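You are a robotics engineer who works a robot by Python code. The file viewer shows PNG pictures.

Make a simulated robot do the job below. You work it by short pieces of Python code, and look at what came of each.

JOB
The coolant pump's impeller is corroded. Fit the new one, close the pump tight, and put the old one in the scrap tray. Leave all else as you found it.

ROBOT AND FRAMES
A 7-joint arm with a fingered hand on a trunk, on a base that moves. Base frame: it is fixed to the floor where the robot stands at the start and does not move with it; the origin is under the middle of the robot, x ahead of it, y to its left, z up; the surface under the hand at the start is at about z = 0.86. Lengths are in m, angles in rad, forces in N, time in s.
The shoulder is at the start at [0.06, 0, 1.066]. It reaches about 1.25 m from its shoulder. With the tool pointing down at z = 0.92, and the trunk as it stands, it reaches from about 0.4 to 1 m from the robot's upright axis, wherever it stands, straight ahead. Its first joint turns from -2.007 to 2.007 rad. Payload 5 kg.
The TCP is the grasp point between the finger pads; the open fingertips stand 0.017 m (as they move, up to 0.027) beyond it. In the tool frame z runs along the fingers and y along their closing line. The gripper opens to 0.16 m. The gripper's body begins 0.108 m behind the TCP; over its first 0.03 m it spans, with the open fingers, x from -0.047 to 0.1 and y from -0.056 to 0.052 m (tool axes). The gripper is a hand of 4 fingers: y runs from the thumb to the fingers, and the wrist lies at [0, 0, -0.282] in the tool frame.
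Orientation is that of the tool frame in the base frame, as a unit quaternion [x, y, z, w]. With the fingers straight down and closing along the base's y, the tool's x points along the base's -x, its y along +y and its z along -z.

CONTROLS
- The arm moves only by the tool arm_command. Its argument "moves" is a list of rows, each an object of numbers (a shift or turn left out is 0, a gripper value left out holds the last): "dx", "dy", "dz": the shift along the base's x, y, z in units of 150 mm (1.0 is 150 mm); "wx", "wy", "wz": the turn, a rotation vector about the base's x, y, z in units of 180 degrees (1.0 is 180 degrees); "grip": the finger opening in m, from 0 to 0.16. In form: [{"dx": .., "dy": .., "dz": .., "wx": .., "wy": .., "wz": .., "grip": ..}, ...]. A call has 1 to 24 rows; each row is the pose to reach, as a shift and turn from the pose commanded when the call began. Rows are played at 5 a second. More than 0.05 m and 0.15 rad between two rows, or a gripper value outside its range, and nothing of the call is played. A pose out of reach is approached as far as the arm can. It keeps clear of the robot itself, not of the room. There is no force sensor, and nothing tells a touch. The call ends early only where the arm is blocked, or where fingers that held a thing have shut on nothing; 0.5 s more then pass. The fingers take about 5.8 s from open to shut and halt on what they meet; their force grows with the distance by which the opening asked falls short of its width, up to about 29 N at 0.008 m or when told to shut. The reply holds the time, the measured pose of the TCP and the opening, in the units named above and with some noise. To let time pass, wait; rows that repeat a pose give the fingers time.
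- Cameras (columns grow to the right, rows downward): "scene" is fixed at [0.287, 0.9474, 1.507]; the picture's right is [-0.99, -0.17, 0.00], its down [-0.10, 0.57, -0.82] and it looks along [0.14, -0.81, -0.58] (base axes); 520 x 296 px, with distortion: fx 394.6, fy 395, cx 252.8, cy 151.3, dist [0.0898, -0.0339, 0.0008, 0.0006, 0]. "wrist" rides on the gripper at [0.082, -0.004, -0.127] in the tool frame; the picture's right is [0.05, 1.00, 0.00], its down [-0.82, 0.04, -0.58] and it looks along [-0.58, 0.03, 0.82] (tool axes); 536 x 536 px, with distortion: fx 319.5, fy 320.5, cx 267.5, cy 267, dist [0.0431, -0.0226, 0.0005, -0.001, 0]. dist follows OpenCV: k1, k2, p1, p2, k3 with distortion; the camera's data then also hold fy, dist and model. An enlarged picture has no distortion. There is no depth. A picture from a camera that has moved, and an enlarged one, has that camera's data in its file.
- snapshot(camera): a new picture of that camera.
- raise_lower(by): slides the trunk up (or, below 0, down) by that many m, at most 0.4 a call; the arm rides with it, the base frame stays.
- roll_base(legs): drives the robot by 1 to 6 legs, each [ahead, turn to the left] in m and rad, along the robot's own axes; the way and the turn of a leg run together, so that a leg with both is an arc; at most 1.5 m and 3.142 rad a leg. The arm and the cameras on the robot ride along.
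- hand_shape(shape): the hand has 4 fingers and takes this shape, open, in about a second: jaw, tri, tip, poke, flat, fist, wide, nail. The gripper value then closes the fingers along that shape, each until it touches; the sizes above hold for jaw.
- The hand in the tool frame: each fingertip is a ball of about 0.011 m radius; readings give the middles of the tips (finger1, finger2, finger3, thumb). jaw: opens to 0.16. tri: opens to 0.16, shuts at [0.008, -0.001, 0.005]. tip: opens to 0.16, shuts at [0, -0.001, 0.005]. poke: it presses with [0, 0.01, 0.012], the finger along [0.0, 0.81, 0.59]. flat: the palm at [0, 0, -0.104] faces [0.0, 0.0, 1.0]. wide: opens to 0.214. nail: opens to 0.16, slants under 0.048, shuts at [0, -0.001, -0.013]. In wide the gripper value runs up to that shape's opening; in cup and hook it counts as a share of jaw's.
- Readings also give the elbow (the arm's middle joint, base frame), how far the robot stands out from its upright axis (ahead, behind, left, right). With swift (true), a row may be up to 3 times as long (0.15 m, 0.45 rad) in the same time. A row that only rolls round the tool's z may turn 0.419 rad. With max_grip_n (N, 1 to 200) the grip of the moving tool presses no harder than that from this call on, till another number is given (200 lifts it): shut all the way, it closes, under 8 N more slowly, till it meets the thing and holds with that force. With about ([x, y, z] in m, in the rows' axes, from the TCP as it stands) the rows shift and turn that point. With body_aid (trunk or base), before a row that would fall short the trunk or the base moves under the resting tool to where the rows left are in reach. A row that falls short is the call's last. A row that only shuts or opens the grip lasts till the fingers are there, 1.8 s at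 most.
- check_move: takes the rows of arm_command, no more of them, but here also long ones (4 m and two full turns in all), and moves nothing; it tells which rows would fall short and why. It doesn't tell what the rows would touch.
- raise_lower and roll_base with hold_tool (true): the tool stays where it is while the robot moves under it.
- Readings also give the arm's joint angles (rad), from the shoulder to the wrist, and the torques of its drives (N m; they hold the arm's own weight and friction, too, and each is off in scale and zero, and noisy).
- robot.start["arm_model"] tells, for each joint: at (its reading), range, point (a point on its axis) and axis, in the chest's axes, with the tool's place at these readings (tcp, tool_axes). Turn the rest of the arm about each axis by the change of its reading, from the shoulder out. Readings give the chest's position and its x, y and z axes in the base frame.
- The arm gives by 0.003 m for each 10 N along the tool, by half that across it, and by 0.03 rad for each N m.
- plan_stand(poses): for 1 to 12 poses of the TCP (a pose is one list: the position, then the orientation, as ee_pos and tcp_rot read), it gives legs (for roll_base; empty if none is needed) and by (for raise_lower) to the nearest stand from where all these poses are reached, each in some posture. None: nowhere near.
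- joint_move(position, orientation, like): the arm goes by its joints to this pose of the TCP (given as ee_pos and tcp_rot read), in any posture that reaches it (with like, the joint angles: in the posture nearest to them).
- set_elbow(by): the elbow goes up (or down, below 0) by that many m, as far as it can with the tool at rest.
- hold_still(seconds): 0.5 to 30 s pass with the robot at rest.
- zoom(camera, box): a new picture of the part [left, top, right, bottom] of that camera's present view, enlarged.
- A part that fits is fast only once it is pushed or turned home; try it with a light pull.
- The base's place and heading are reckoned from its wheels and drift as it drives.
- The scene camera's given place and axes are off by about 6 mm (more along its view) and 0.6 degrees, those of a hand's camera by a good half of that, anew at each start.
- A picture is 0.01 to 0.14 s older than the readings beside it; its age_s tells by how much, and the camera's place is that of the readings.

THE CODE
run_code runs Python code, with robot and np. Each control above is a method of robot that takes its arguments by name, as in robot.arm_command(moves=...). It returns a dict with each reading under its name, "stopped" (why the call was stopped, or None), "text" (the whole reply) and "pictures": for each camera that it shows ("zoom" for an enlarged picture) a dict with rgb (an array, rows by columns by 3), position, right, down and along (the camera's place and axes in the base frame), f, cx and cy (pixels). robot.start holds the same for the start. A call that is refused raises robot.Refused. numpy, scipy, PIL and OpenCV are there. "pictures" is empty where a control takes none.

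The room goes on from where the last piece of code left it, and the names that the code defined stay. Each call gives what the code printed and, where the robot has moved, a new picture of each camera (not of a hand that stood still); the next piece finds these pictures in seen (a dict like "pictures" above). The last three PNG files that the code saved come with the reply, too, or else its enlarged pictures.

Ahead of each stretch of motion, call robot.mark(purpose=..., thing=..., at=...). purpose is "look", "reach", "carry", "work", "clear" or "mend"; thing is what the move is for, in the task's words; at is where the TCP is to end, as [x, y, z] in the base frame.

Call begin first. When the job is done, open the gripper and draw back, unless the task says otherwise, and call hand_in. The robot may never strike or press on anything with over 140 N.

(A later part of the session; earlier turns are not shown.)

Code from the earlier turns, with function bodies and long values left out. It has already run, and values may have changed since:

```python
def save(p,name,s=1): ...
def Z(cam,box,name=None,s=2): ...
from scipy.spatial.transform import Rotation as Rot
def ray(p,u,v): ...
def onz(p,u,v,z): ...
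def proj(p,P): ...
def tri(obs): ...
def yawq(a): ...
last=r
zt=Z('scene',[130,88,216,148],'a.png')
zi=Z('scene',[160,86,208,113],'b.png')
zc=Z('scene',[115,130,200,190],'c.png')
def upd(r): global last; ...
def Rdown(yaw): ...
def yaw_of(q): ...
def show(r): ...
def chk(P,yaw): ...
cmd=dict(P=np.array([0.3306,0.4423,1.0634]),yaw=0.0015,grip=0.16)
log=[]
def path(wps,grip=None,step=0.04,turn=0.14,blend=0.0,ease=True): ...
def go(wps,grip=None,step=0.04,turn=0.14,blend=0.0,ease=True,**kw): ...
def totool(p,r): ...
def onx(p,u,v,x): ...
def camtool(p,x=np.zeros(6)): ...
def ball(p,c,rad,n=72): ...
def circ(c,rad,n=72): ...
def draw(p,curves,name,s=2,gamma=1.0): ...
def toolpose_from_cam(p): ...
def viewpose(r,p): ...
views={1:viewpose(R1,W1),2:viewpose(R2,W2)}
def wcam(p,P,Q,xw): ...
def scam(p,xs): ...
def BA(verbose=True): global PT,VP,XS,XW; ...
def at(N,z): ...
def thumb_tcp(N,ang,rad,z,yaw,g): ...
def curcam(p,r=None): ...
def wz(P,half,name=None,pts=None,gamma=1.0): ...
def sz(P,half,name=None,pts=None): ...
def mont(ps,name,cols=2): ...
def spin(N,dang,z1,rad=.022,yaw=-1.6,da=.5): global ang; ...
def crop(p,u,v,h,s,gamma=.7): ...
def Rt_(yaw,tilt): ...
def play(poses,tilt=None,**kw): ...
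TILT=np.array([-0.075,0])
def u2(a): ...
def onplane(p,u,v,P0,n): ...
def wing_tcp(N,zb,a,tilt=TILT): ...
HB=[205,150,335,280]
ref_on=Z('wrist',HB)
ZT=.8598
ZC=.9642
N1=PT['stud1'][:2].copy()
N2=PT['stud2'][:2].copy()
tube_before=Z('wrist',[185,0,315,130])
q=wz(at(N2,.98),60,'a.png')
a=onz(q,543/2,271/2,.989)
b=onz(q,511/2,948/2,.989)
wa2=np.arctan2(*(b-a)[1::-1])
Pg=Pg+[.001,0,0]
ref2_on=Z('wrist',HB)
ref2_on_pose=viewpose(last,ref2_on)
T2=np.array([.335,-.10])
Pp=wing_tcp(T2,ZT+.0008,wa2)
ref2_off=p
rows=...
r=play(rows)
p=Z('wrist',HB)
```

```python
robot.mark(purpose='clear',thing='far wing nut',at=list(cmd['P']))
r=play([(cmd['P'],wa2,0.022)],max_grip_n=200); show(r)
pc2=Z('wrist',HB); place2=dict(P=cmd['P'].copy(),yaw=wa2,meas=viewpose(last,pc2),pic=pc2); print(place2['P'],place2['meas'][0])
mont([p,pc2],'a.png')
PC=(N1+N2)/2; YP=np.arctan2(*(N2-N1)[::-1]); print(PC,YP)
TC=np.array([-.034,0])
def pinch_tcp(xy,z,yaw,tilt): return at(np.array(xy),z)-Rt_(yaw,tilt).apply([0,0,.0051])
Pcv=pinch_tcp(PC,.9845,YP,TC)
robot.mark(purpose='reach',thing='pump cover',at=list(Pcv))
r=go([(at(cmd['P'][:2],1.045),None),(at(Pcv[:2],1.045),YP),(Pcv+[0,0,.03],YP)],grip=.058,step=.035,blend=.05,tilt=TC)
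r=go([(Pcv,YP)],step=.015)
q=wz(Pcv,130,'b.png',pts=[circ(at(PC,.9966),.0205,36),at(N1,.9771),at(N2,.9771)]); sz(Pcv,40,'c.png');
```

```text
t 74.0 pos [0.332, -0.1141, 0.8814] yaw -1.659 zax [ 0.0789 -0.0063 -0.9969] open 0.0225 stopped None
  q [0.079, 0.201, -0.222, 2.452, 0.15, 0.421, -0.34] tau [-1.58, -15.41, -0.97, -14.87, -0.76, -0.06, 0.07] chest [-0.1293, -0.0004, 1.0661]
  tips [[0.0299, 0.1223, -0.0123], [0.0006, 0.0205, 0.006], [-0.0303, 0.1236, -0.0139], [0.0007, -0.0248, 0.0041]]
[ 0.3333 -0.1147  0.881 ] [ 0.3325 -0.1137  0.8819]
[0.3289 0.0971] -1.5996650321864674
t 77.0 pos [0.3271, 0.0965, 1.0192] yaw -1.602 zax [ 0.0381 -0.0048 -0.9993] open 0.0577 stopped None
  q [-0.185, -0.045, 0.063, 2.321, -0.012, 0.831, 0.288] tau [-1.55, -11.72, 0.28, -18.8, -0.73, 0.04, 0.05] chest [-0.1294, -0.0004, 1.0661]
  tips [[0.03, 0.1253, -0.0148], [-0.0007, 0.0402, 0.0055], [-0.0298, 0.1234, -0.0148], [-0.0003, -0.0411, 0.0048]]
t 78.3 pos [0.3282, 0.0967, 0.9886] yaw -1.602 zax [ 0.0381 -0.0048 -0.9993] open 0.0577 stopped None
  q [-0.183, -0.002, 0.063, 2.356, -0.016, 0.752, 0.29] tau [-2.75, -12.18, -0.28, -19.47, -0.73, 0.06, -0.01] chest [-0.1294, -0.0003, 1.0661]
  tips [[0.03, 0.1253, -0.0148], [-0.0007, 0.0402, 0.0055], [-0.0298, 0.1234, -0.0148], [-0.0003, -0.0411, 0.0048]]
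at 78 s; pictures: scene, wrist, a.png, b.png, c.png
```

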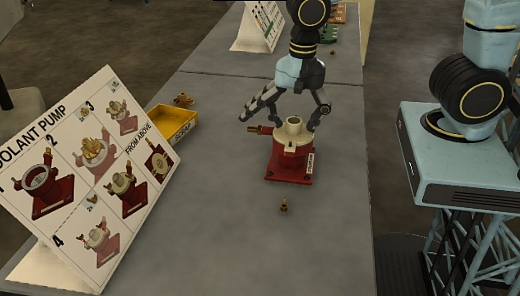

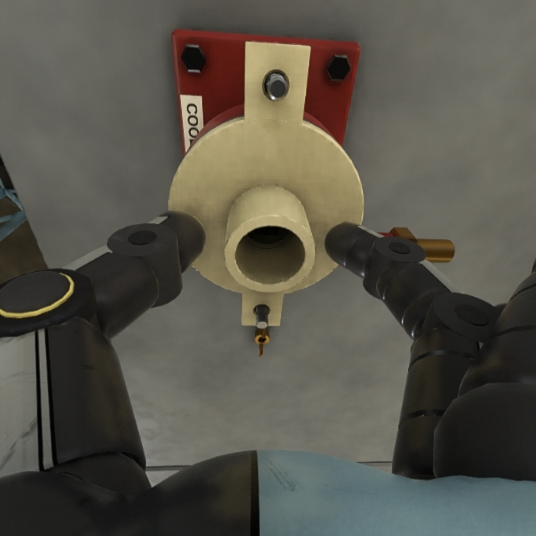

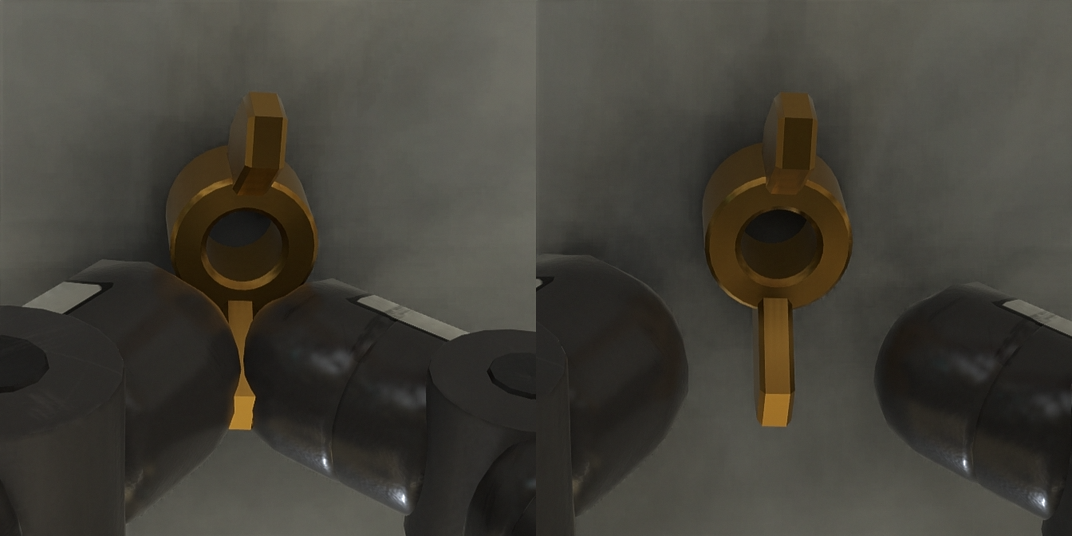

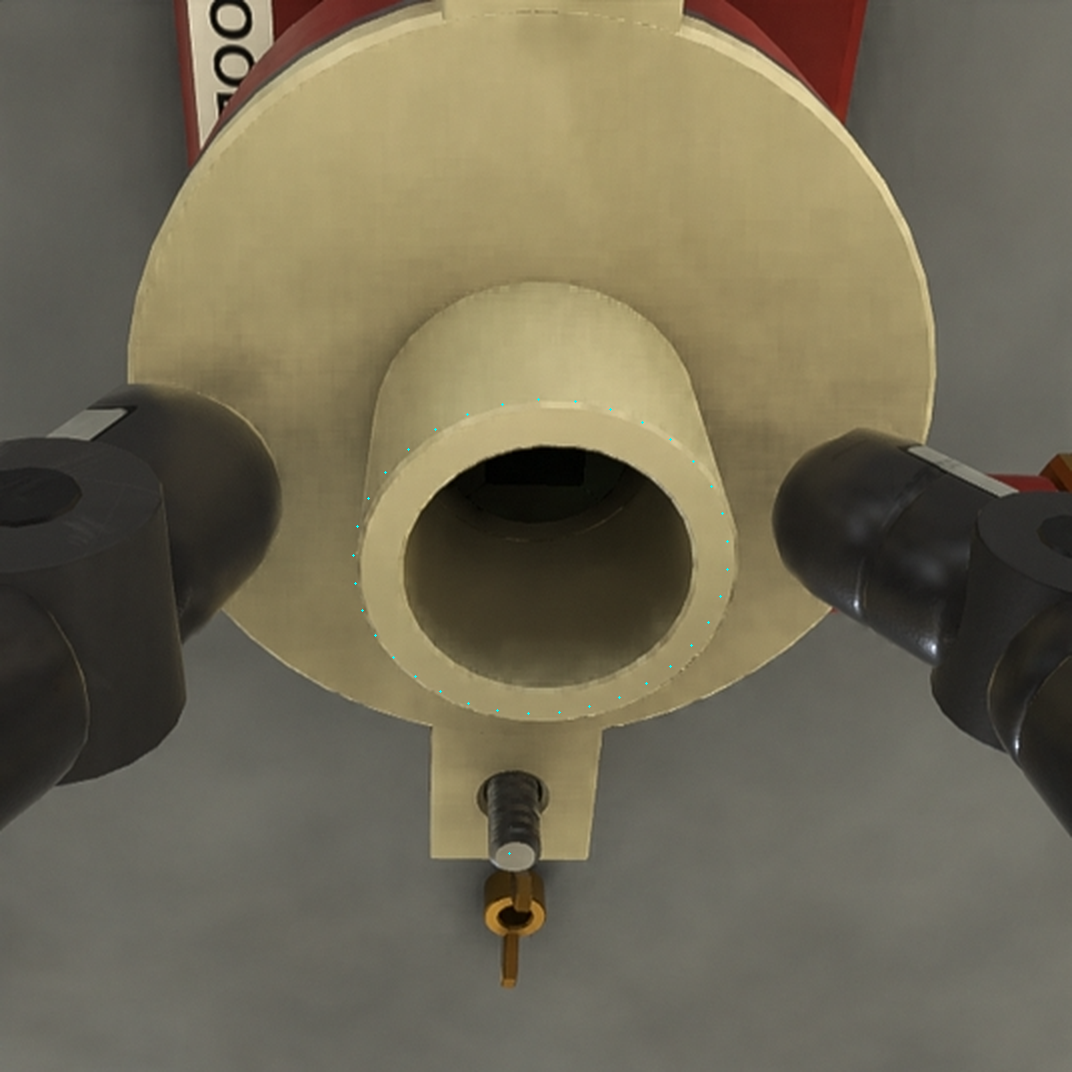

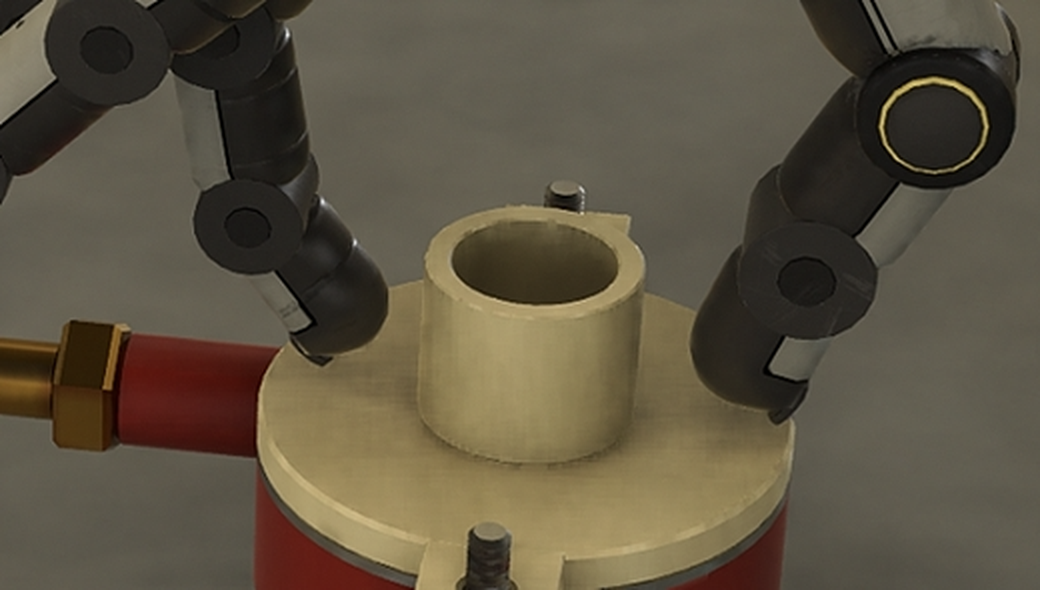

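```python
E1=[236,45,316,125]; E2=[232,280,292,340]
Pcv=Pcv+[.0007,-.0003,0]
r=play([(Pcv,YP,0.05),(Pcv,YP,0.028)],max_grip_n=20); show(r)
cov_on=[Z('wrist',E1),Z('wrist',E2)]; cov_on_pose=viewpose(last,cov_on[0]); print(cov_on_pose[0])
TCV=np.array([.46,-.09])
robot.mark(purpose='carry',thing='pump cover',at=[*TCV,.895])
r=go([(Pcv+[0,0,.04],YP)],step=.01)
cov_off=[Z('wrist',E1),Z('wrist',E2)]
mont(cov_on+cov_off,'a.png'); sz(Pcv,45,'b.png');
```

```text
t 81.1 pos [0.3282, 0.0965, 0.9889] yaw -1.602 zax [ 0.0381 -0.0048 -0.9993] open 0.0367 stopped None
  q [-0.183, 0.0, 0.061, 2.354, -0.016, 0.75, 0.288] tau [-1.4, -14.27, -0.13, -21.63, -0.72, -0.18, 0.11] chest [-0.1292, -0.0003, 1.066]
  tips [[0.0303, 0.1024, 0.0024], [-0.0004, 0.0291, 0.0061], [-0.0303, 0.1013, 0.0025], [0.0003, -0.0295, 0.0041]]
[0.3282 0.0964 0.9893]
t 83.5 pos [0.3274, 0.0961, 1.0297] yaw -1.602 zax [ 0.0353 -0.0048 -0.9994] open 0.036 stopped None
  q [-0.182, -0.058, 0.061, 2.307, -0.009, 0.857, 0.283] tau [-1.66, -15.08, 0.14, -24.26, -0.71, -0.02, 0.06] chest [-0.1291, -0.0002, 1.0661]
  tips [[0.0304, 0.0955, 0.0052], [-0.0004, 0.0291, 0.0061], [-0.0298, 0.0946, 0.0045], [0.0003, -0.0295, 0.0041]]
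at 83 s; pictures: scene, wrist, a.png, b.png
```

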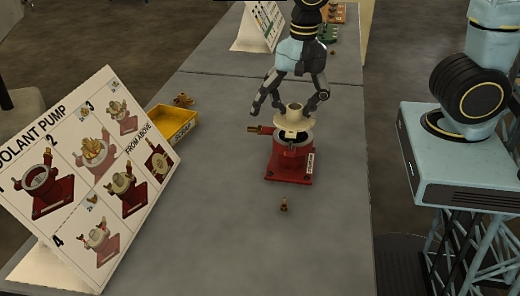

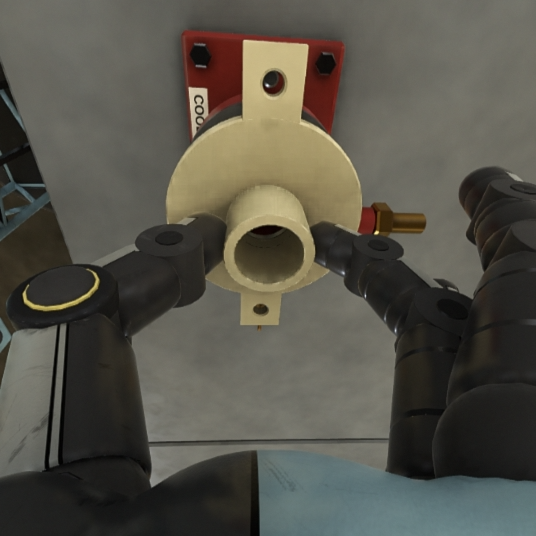

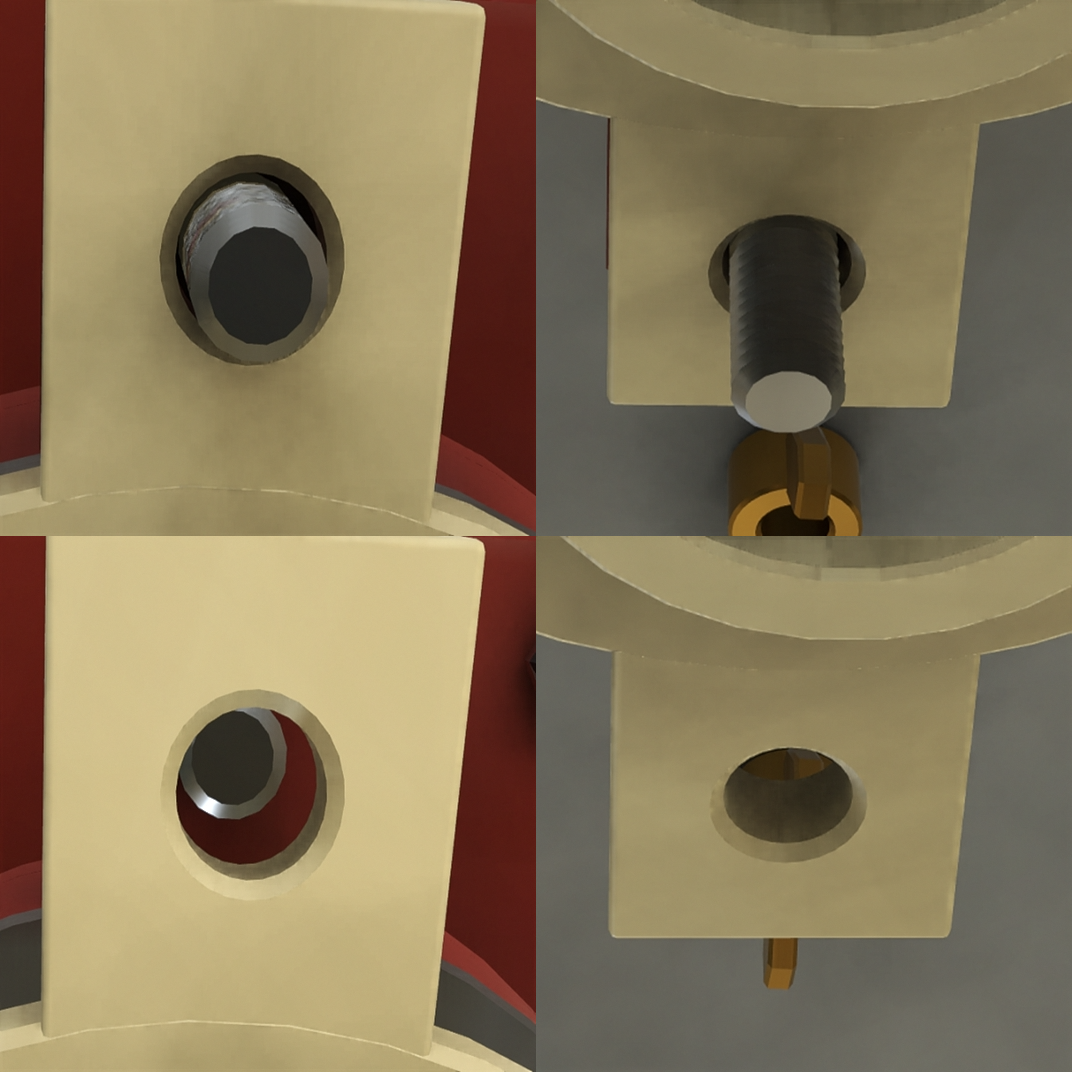

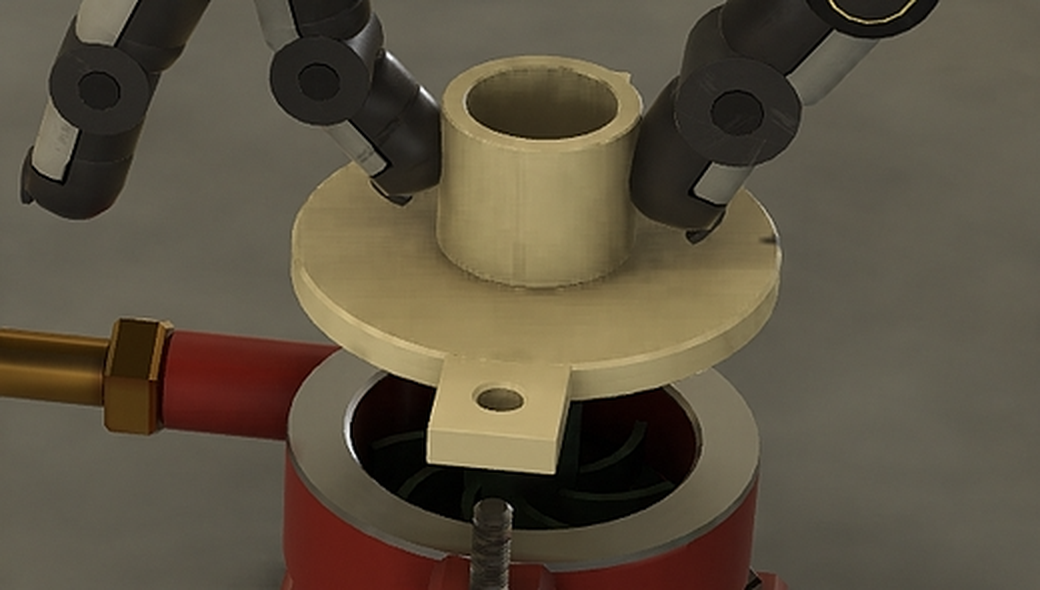

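```python
Pp=at(TCV,.8945)
rows=path([(at(TCV,1.03),None),(Pp+[0,0,.016],YP)],step=.03,blend=.05)+[(Pp+[0,0,d],YP,None) for d in(.009,.004,.0015,0)]
r=play(rows); show(r)
cv=[Z('wrist',E1),Z('wrist',E2)]
mont(cov_off+cv,'a.png'); sz(Pp,45,'b.png'); sI=sz(at(PC,.955),30,'c.png');
```

```text
t 86.9 pos [0.4582, -0.0904, 0.8981] yaw -1.603 zax [ 0.041  -0.0021 -0.9992] open 0.0361 stopped None
  q [0.028, 0.354, -0.166, 2.14, 0.108, 0.614, -0.237] tau [-2.73, -18.73, -1.22, -14.61, -0.8, -0.16, -0.05] chest [-0.1297, -0.0003, 1.0664]
  tips [[0.0304, 0.0955, 0.0052], [-0.0004, 0.0291, 0.0061], [-0.0298, 0.0946, 0.0045], [0.0003, -0.0295, 0.0041]]
at 87 s; pictures: scene, wrist, a.png, b.png, c.png
```

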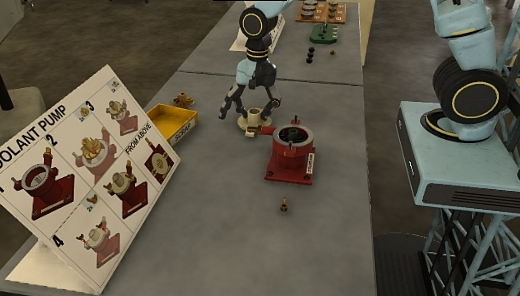

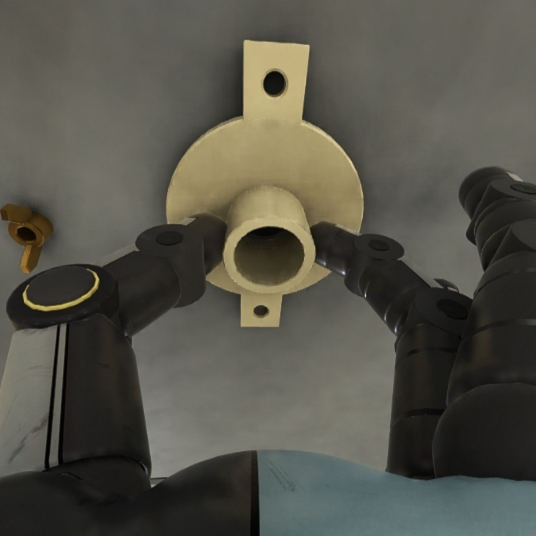

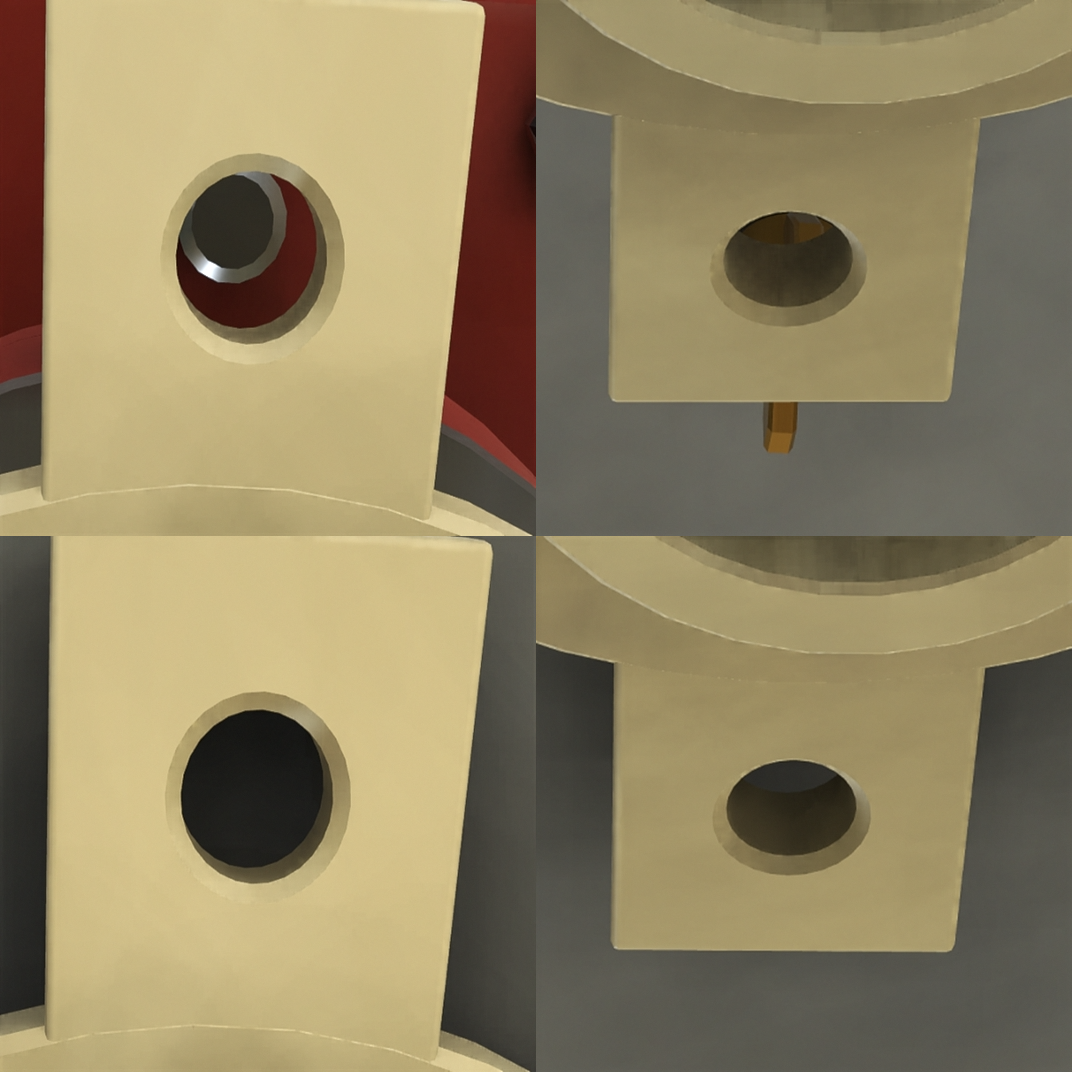

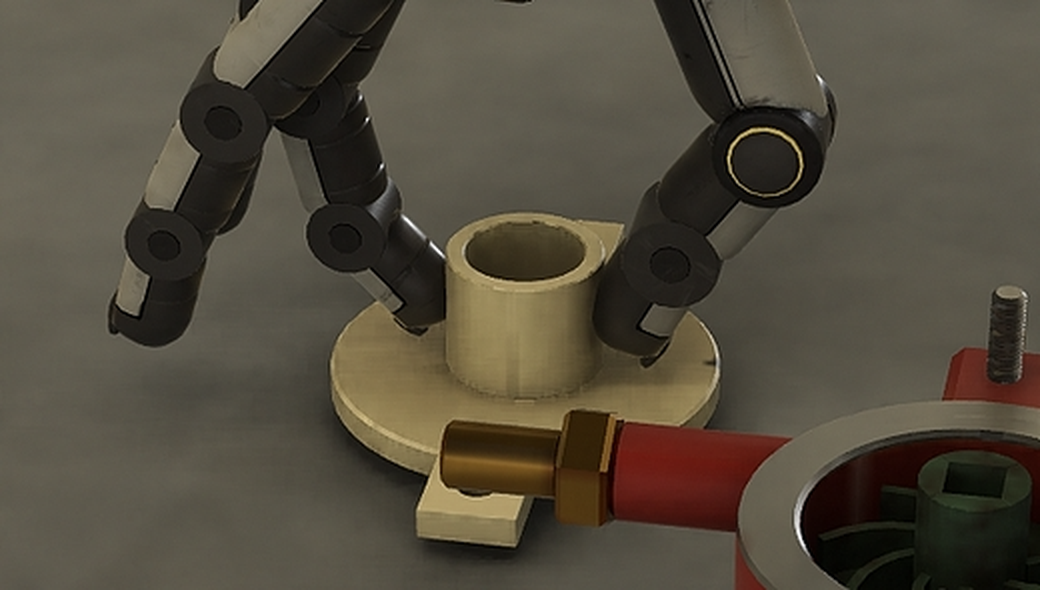

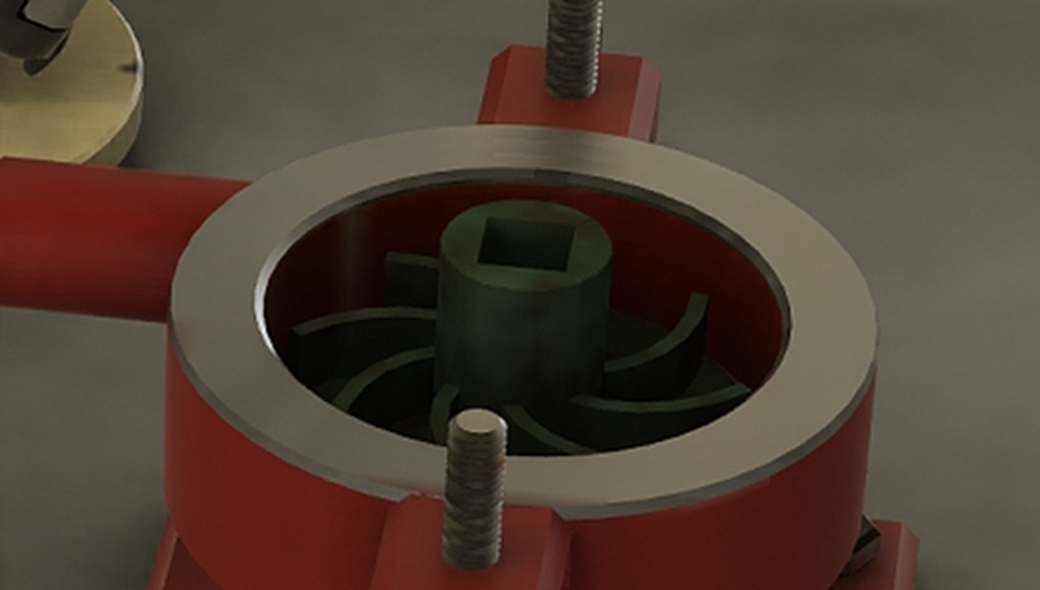

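```python
ny=np.array([0,1,0.])
print('stud1',onplane(sI,478/2,421/2,at(N1,0),ny))
print('flange',onplane(sI,523/2,316/2,at(PC,0),ny),[onz(sI,u/2,v/2,.9553) for u,v in((168,305),(878,330),(254,300),(794,325),(264,303),(786,325),(530,168),(520,457))])
print('hub',onplane(sI,526/2,243/2,at(PC,0),ny),onplane(sI,440/2,240/2,at(PC,0),ny),onplane(sI,612/2,248/2,at(PC,0),ny))
qt=wcam(tube_before,*VP[8],XW)
for zz in(.965,.967):
    c=np.array([onz(qt,u/2,v/2,zz) for u,v in((398,257),(685,277),(668,606),(399,588))]); print(zz,c.mean(0),np.linalg.norm(c-np.roll(c,1,0),axis=1))
    c=np.array([onz(qt,u/2,v/2,zz-.004) for u,v in((429,268),(674,282),(662,572),(429,557))]); print(' shaft',c.mean(0),np.linalg.norm(c-np.roll(c,1,0),axis=1),np.degrees(np.arctan2(*(c-np.roll(c,1,0))[:,1::-1].T)))
print(tri([(qt,537/2,436/2),(sI,526/2,243/2)]))
qi=scam(zi,XS)
print('new',[onz(qi,u/2,v/2,ZT+.003) for u,v in((283,366),(737,335),(510,350))])
c0=onz(qi,510/2,350/2,ZT+.003); o,d=ray(qi,489/2,170/2); t=((c0-o)[:2]@d[:2])/(d[:2]@d[:2]); top=o+t*d; print(top)
c=np.array([onz(qi,u/2,v/2,top[2]) for u,v in ((431,173),(495,143),(546,167),(481,197))]); print(np.degrees(np.arctan2(*(c-np.roll(c,1,0))[:,1::-1].T)))
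qq=scam(zt,XS); print([onz(qq,u/2,v/2,z_) for u,v,z_ in((767,343,ZT),(755,234,.9),(380,153,.9),(450,513,.9),(400,257,ZT+.003),(512,588,ZT))], onz(scam(zc,XS),745/2,291/2,ZT), onz(scam(zc,XS),648/2,165/2,ZT+.006))
```

```text
stud1 [0.3309 0.161  0.9774]
flange [0.3289 0.0971 0.9541] [array([0.3802, 0.1044, 0.9553]), array([0.2777, 0.0945, 0.9553]), array([0.368 , 0.101 , 0.9553]), array([0.2898, 0.0951, 0.9553]), array([0.3664, 0.1016, 0.9553]), array([0.2909, 0.0953, 0.9553]), array([0.3313, 0.0577, 0.9553]), array([0.3261, 0.1358, 0.9553])]
hub [0.3292 0.0971 0.9666] [0.3416 0.0971 0.9659] [0.3167 0.0971 0.967 ]
0.965 [0.3289 0.0969 0.965 ] [0.0128 0.013  0.0129 0.0129]
 shaft [0.3292 0.0973 0.961 ] [0.0115 0.0114 0.0116 0.0114] [ 88.343   -1.191  -91.5061 178.2884]
0.967 [0.3289 0.097  0.967 ] [0.0127 0.0128 0.0127 0.0127]
 shaft [0.3293 0.0973 0.963 ] [0.0113 0.0112 0.0114 0.0113] [ 88.343   -1.191  -91.5061 178.2884]
(array([0.329 , 0.097 , 0.9666]), [0.00013723346600787002, 0.00013723346600785937])
new [array([ 0.7535, -0.182 ,  0.8628]), array([ 0.6867, -0.2032,  0.8628]), array([ 0.7202, -0.1928,  0.8628])]
[ 0.7202 -0.1928  0.8939]
[ -32.8247 -120.0374  147.3475   59.1183]
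[array([ 0.6346, -0.0736,  0.8598]), array([ 0.6346, -0.0723,  0.9   ]), array([ 0.7689, -0.1041,  0.9   ]), array([0.6742, 0.0936, 0.9   ]), array([ 0.7668, -0.1023,  0.8628]), array([0.6691, 0.0708, 0.8598])] [0.6278 0.1217 0.8598] [0.6713 0.0752 0.8658]
at 87 s; pictures: none, as the robot has not moved
```

```python
robot.mark(purpose='clear',thing='pump cover',at=list(cmd['P']+[0,0,.0035]))
Pq=cmd['P']+[0,0,.0035]
r=play([(Pq,YP,0.045),(Pq,YP,0.056)],max_grip_n=200); show(r)
placeC=dict(P=cmd['P'].copy(),pics=[Z('wrist',E1),Z('wrist',E2)]); placeC['meas']=viewpose(last,placeC['pics'][0]); print(placeC['meas'][0])
mont(cv+placeC['pics'],'a.png')
SH=np.array([.3291,.0971]); TI=np.array([-.045,0]); YI=YP+.3
Pi=pinch_tcp(SH,.9625,YI,TI)
robot.mark(purpose='reach',thing='old impeller',at=list(Pi))
rows=path([(at(cmd['P'][:2],1.03),YP),(at(Pi[:2],1.03),YI),(Pi+[0,0,.022],YI)],step=.035,blend=.05)
rows=[(P,y,None if i<3 else .032) for i,(P,y,g) in enumerate(rows)]
r=play(rows,tilt=TI); show(r)
q=wz(at(SH,.9666),100); draw(q,[proj(q,circ(at(SH,.9666),.0125,36))],'b.png',gamma=.55); sz(Pi,36,'c.png');
w9=q; views[9]=viewpose(last,Z('wrist',HB))
```

```text
t 88.4 pos [0.4592, -0.0906, 0.8982] yaw -1.602 zax [ 0.0367 -0.0034 -0.9993] open 0.0563 stopped None
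  q [0.028, 0.356, -0.166, 2.14, 0.108, 0.616, -0.237] tau [-1.85, -22.22, -0.35, -16.23, -0.74, 0.12, 0.13] chest [-0.1293, -0.0004, 1.0662]
  tips [[0.0304, 0.1237, -0.0143], [0.0003, 0.0385, 0.0058], [-0.0301, 0.1229, -0.0146], [-0.0001, -0.04, 0.0033]]
[ 0.4591 -0.0896  0.8985]
t 91.3 pos [0.3259, 0.0967, 0.9904] yaw -1.300 zax [ 0.0453  0.0133 -0.9989] open 0.0327 stopped None
  q [-0.215, -0.01, 0.024, 2.363, 0.0, 0.744, -0.031] tau [-2.62, -12.27, 0.01, -18.86, -0.83, -0.06, 0.19] chest [-0.1294, -0.0002, 1.0662]
  tips [[0.0302, 0.1209, -0.0112], [0.0006, 0.026, 0.0064], [-0.0295, 0.1245, -0.0146], [0.0004, -0.0276, 0.0039]]
at 91 s; pictures: scene, wrist, a.png, b.png, c.png
```

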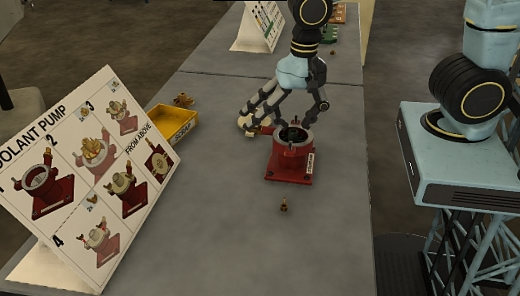

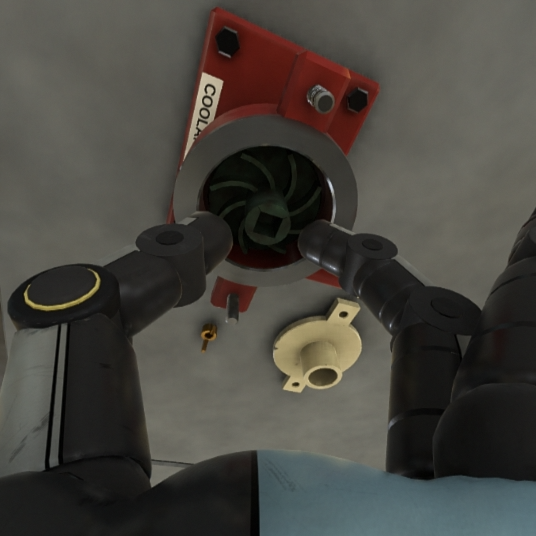

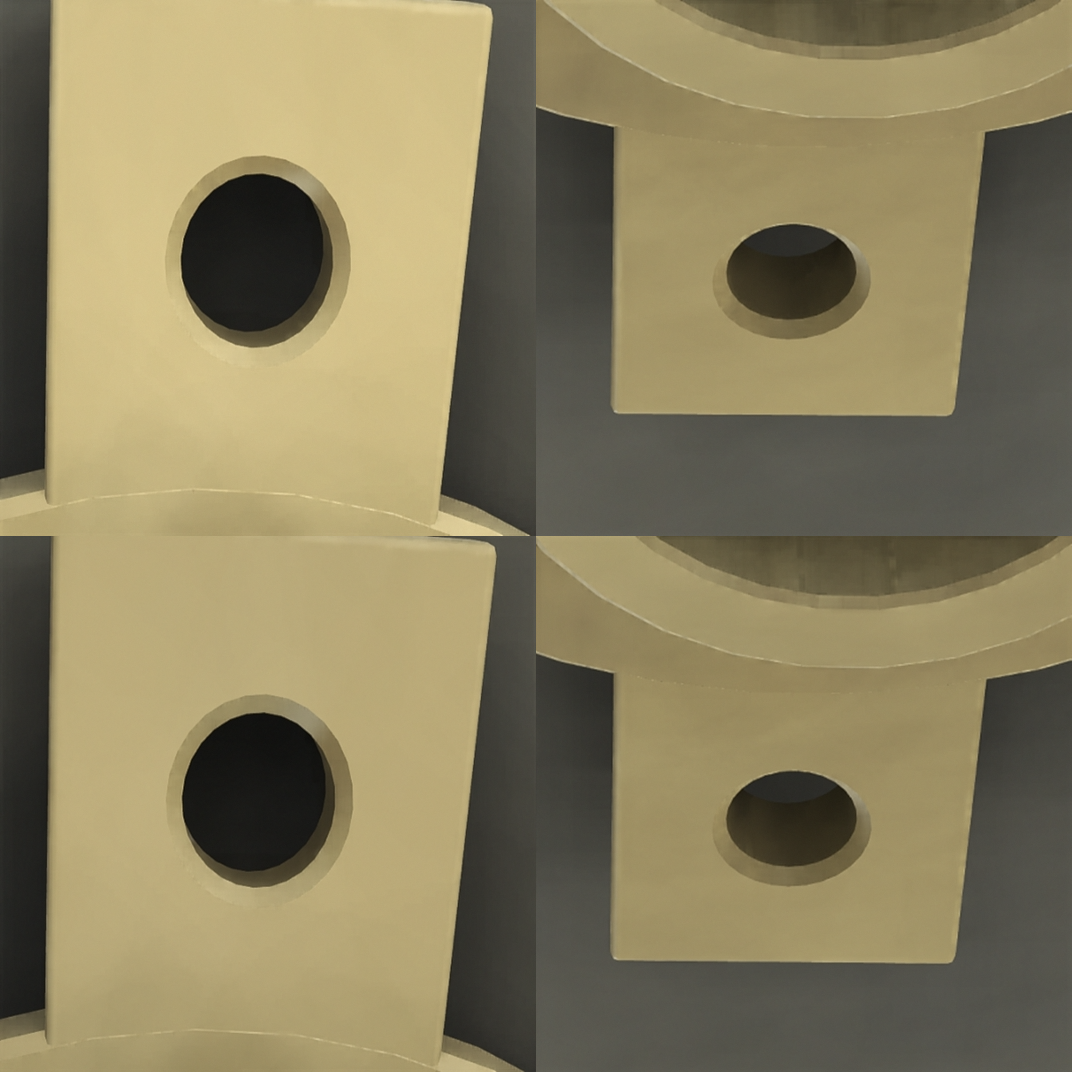

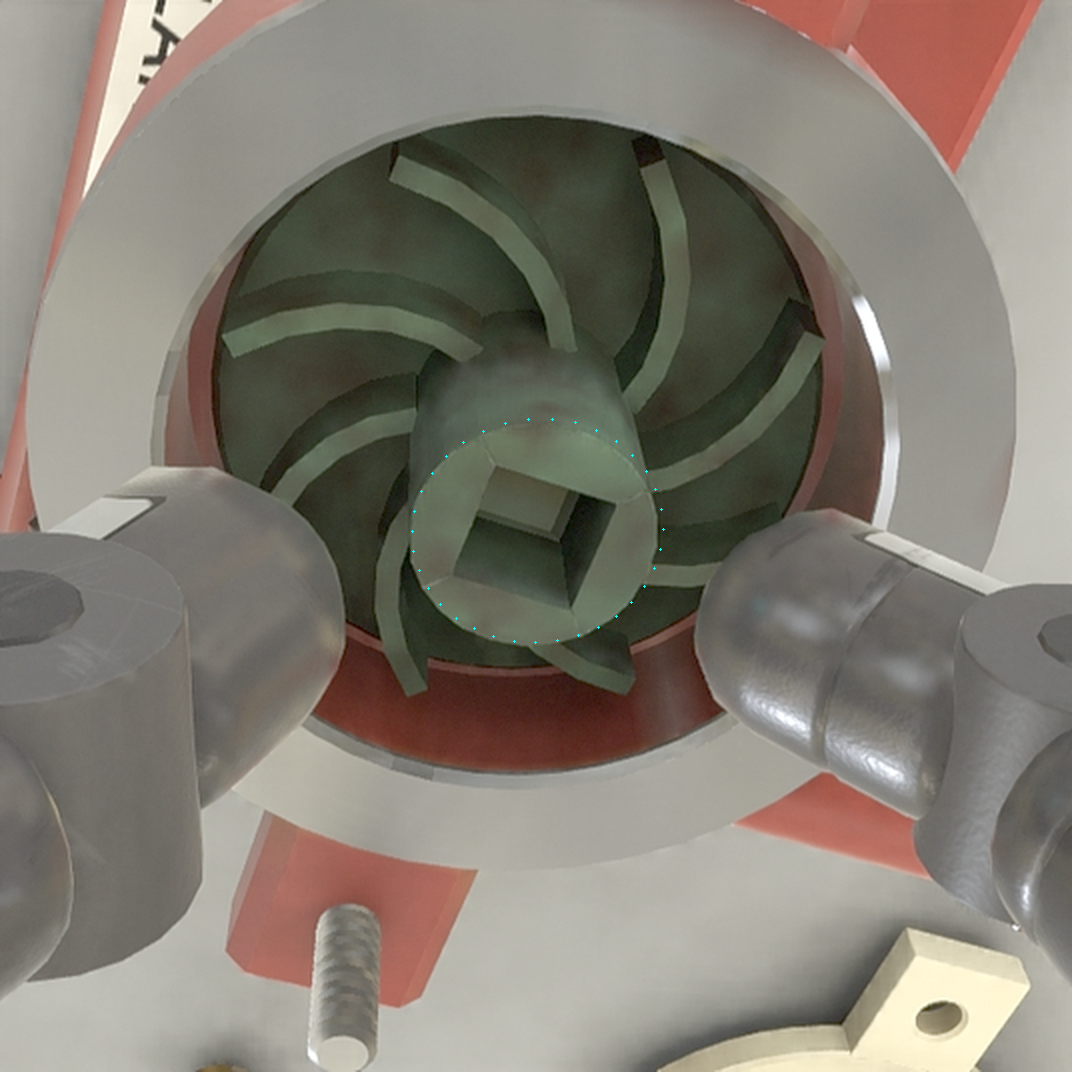

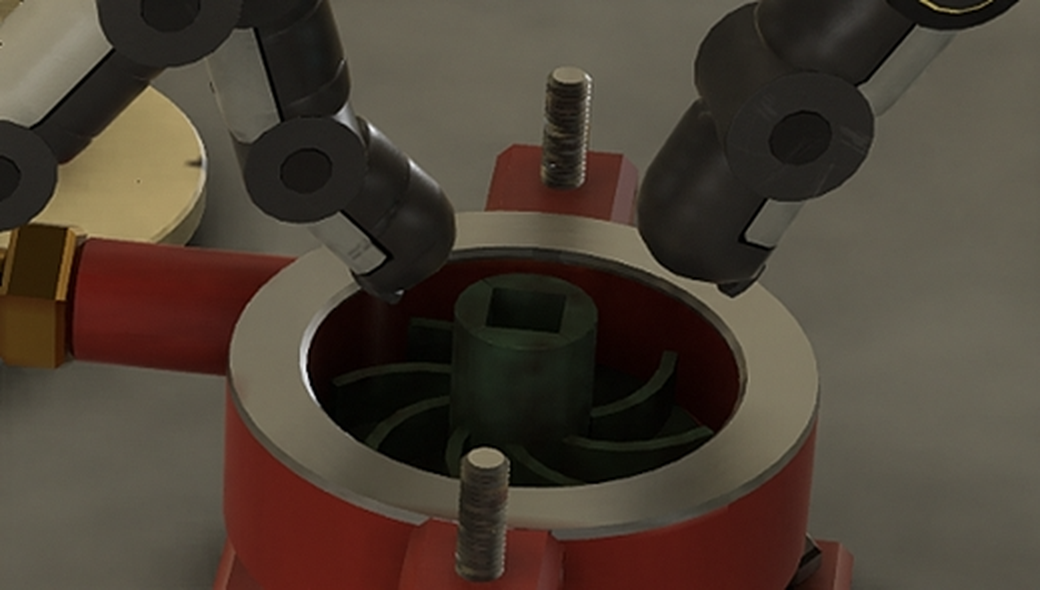

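```python
AM=robot.start['arm_model']
def fk(q):
    P=np.array(AM['tcp']); M=np.array(AM['tool_axes']).T
    for i in range(6,-1,-1):
        a=np.array(AM['axis'][i]); a/=np.linalg.norm(a); Rm=Rot.from_rotvec(a*(q[i]-AM['at'][i])).as_matrix(); p=np.array(AM['point'][i])
        P=p+Rm@(P-p); M=Rm@M
    return P,M
CH=np.array([-.1293,-.0003,1.0661]); RC=Rot.from_euler('z',.0012).as_matrix()
for l in log[-24:]:
    P,M=fk(l[3]['joint angles']); P=CH+RC@P
    print(l[0],np.round((np.array(l[3]['ee_pos'])-l[0])*1000,1),np.round((P-l[0])*1000,1))
print(views[9][0],cmd['P'])
```

```text
[0.3316 0.146  0.9897] [ 0.7  0.8 -0.2] [ 0.9  0.3 -0.1]
[0.3316 0.146  1.0097] [0.2 0.3 0.6] [0.8 0.2 0.6]
[0.3313 0.2572 0.9009] [ 1.3 -0.6 -0.2] [ 2.6 -0.5 -0.2]
[0.3313 0.2572 0.8859] [-0.  -0.5 -1.7] [ 0.5 -0.4 -0.9]
[0.3313 0.2572 0.8819] [-0.3 -1.4 -1.1] [ 1.5 -1.1 -0.4]
[0.3313 0.2572 0.8819] [-0.5 -1.5 -0.9] [ 1.5 -1.1 -0.4]
[0.3364 0.0219 1.0045] [0.5 3.1 0.3] [0.8 1.6 1. ]
[0.3364 0.0219 0.9845] [0.6 0.9 0.5] [1.3 0.3 0.4]
[0.3611 0.0107 0.9845] [-1.2 -0.5 -0.2] [-0.  -0.2 -0.2]
[0.3591 0.0108 0.9869] [-1.2  0.2  0.9] [-0.  -0.8 -0. ]
[0.3571 0.0111 0.9894] [-0.1 -1.1  1. ] [-0.2 -0.6 -0. ]
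[0.3464 0.0165 0.9905] [-2.  -0.1 -0.4] [-1.3 -0.4 -0.6]
[0.3254 0.0185 0.9897] [-1.2  0.4 -0.8] [0.1 0.1 0.5]
[0.3264 0.0185 0.9897] [ 0.8  0.5 -0.8] [ 1.1 -0.6 -0.3]
[0.3264 0.0185 1.0077] [ 0.1 -0.1  0.3] [ 1.1 -0.8 -0.2]
[ 0.3333 -0.1147  0.881 ] [-1.3  0.8  0.6] [-0.7  0.8  0. ]
[ 0.3333 -0.1147  0.881 ] [-1.3  0.6  0.4] [-0.5  1.4  0. ]
[0.3287 0.0971 1.0196] [-1.6 -0.6 -0.4] [-0.7  0.8 -0.1]
[0.3287 0.0971 0.9896] [-0.5 -0.4 -1. ] [-0.4 -0.4 -0.2]
[0.3294 0.0968 0.9896] [-1.2 -0.3 -0.7] [ 0.6 -0.5 -0.2]
[0.3294 0.0968 1.0296] [-2.  -0.7  0.1] [-0.2 -0.1  0.4]
[ 0.46   -0.09    0.8945] [-1.8 -0.4  3.6] [ 0.2 -0.2  4.1]
[ 0.46  -0.09   0.898] [-0.8 -0.6  0.2] [-0.7 -0.  -0.4]
[0.3289 0.097  0.9896] [-3.  -0.3  0.8] [-1.8 -0.4  0.6]
[0.3264 0.0974 0.9907] [0.3289 0.097  0.9896]
at 91 s; pictures: none, as the robot has not moved
```

```python
def viewpose(r,p):
    P2,Q2=toolpose_from_cam(p); Q1=Rot.from_quat(r['tcp_rot']); P3,M=fk(r['joint angles']); P3=CH+RC@P3-[.0009,0,.0001]
    Ps=[np.array(r['ee_pos']),P2]
    if np.linalg.norm(P3-P2)<.004: Ps.append(P3)
    return np.mean(Ps,0),Rot.concatenate([Q1,Q2]).mean()
Pi=Pi+[.0012,0,-.0002]
r=go([(Pi,YI)],grip=.029,step=.01)
p0=Z('wrist',[200,170,335,305]); print(viewpose(last,p0)[0]); draw(p0,[],'a.png',gamma=.6); sz(Pi,36,'b.png');
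```

```text
t 92.6 pos [0.3294, 0.0974, 0.9682] yaw -1.300 zax [ 0.0437  0.0145 -0.9989] open 0.0291 stopped None
  q [-0.215, 0.031, 0.024, 2.381, 0.002, 0.682, -0.033] tau [-2.3, -12.87, 0.43, -18.36, -0.84, 0.08, 0.08] chest [-0.1292, -0.0002, 1.0662]
  tips [[0.0302, 0.1245, -0.0148], [0.0002, 0.0247, 0.0057], [-0.0295, 0.1237, -0.0148], [0.0001, -0.026, 0.005]]
[0.3298 0.0979 0.9679]
at 93 s; pictures: scene, wrist, a.png, b.png
```

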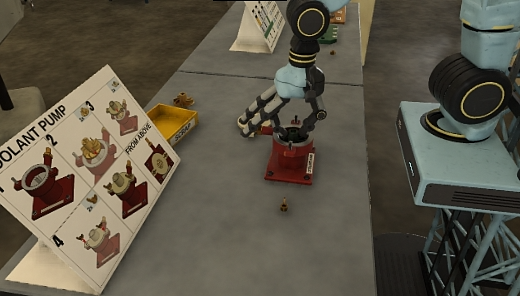

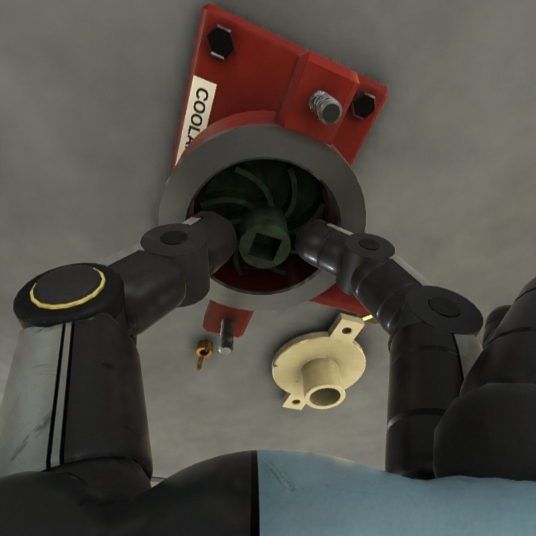

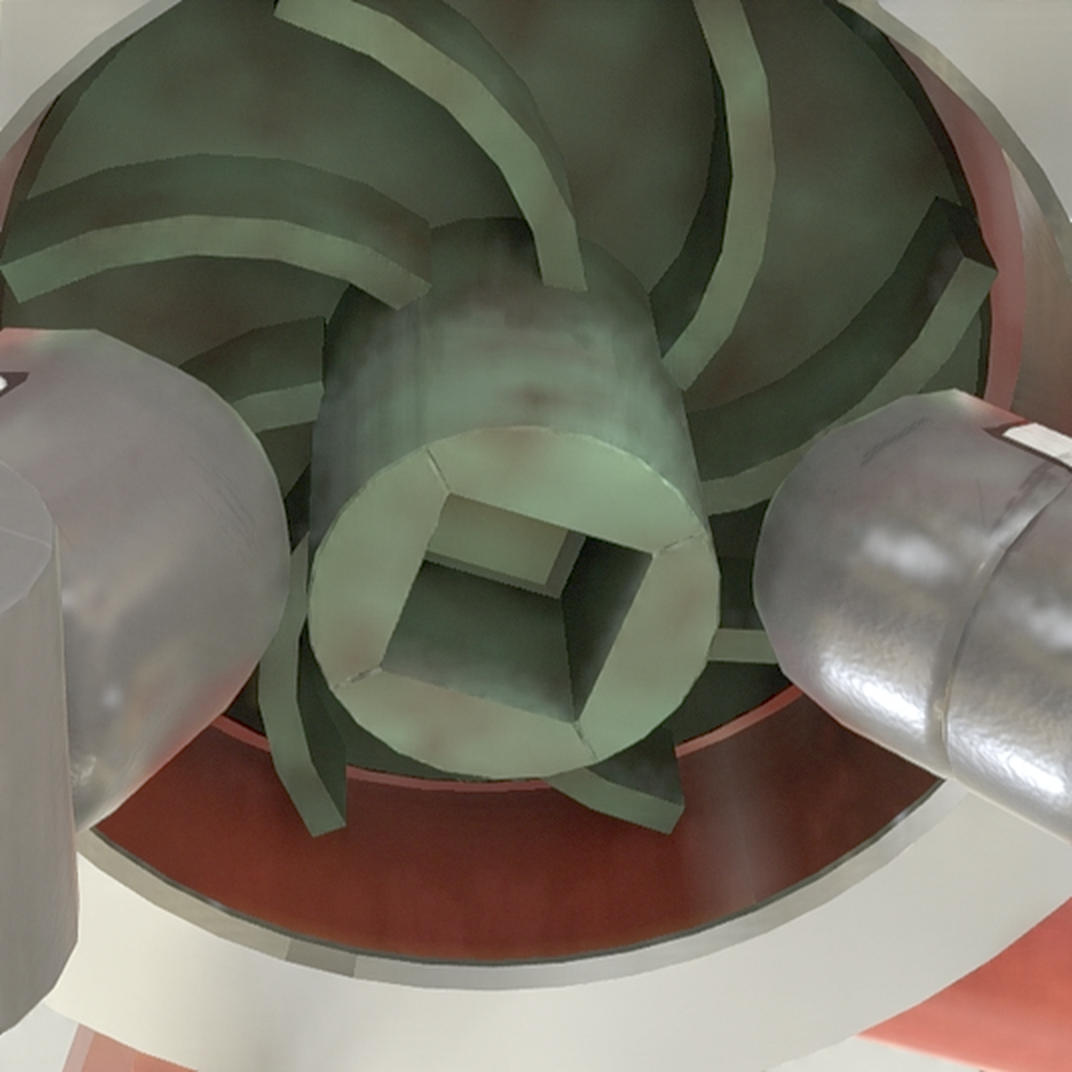

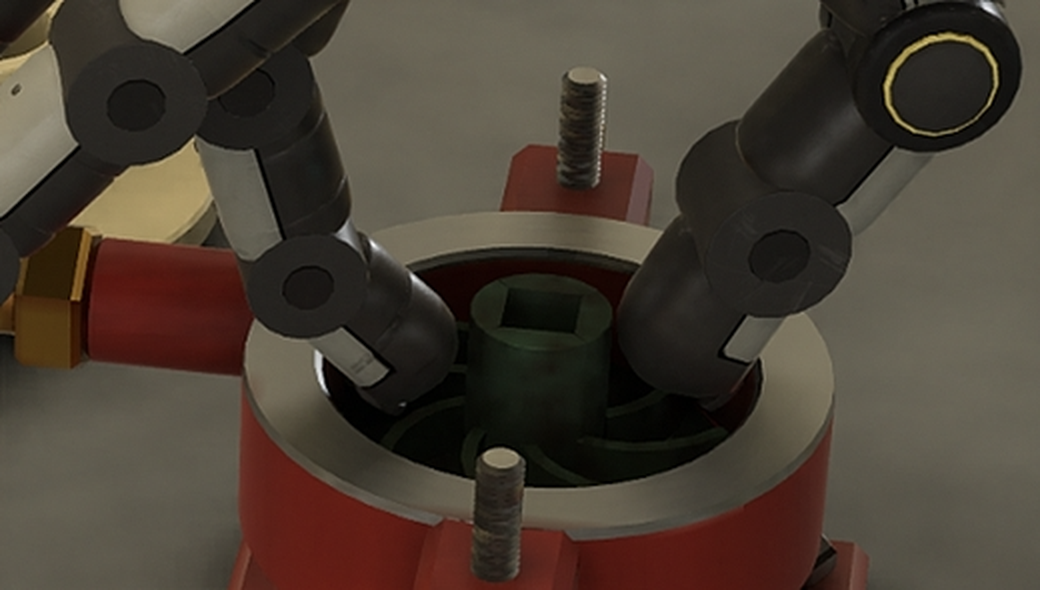

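```python
IB=[200,170,335,305]; IB2=[175,120,365,310]
r=play([(Pi,YI,0.012)],max_grip_n=18); show(r)
imp_on=[Z('wrist',IB),Z('wrist',IB2)]; imp_on_pose=viewpose(last,imp_on[0]); print(imp_on_pose[0])
robot.mark(purpose='work',thing='old impeller: pull it off the shaft',at=list(Pi+[0,0,.06]))
r=go([(Pi+[0,0,.012],YI)],step=.006)
imp_mid=[Z('wrist',IB),Z('wrist',IB2)]
mont([crop(p,268,268,268,1,.6) for p in imp_on+imp_mid],'a.png'); sz(Pi,36,'b.png');
```

```text
t 93.9 pos [0.3292, 0.0974, 0.968] yaw -1.300 zax [ 0.0469  0.0121 -0.9988] open 0.0207 stopped None
  q [-0.215, 0.031, 0.024, 2.382, 0.002, 0.682, -0.033] tau [-1.76, -14.1, -0.05, -18.35, -0.68, -0.14, 0.07] chest [-0.1293, -0.0003, 1.0662]
  tips [[0.0296, 0.1116, -0.0038], [0.0007, 0.0193, 0.0066], [-0.0302, 0.1127, -0.0059], [0.0, -0.0219, 0.0042]]
[0.3295 0.0978 0.9676]
t 95.1 pos [0.3302, 0.097, 0.9799] yaw -1.300 zax [ 0.0469  0.0121 -0.9988] open 0.0202 stopped None
  q [-0.213, 0.01, 0.024, 2.368, 0.003, 0.714, -0.035] tau [-1.28, -13.71, -0.3, -20.25, -0.93, 0.1, 0.14] chest [-0.1292, -0.0003, 1.0662]
  tips [[0.0305, 0.0983, 0.0034], [0.0007, 0.0193, 0.0066], [-0.0294, 0.0943, 0.004], [0.0, -0.0219, 0.0042]]
at 95 s; pictures: scene, wrist, a.png, b.png
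```

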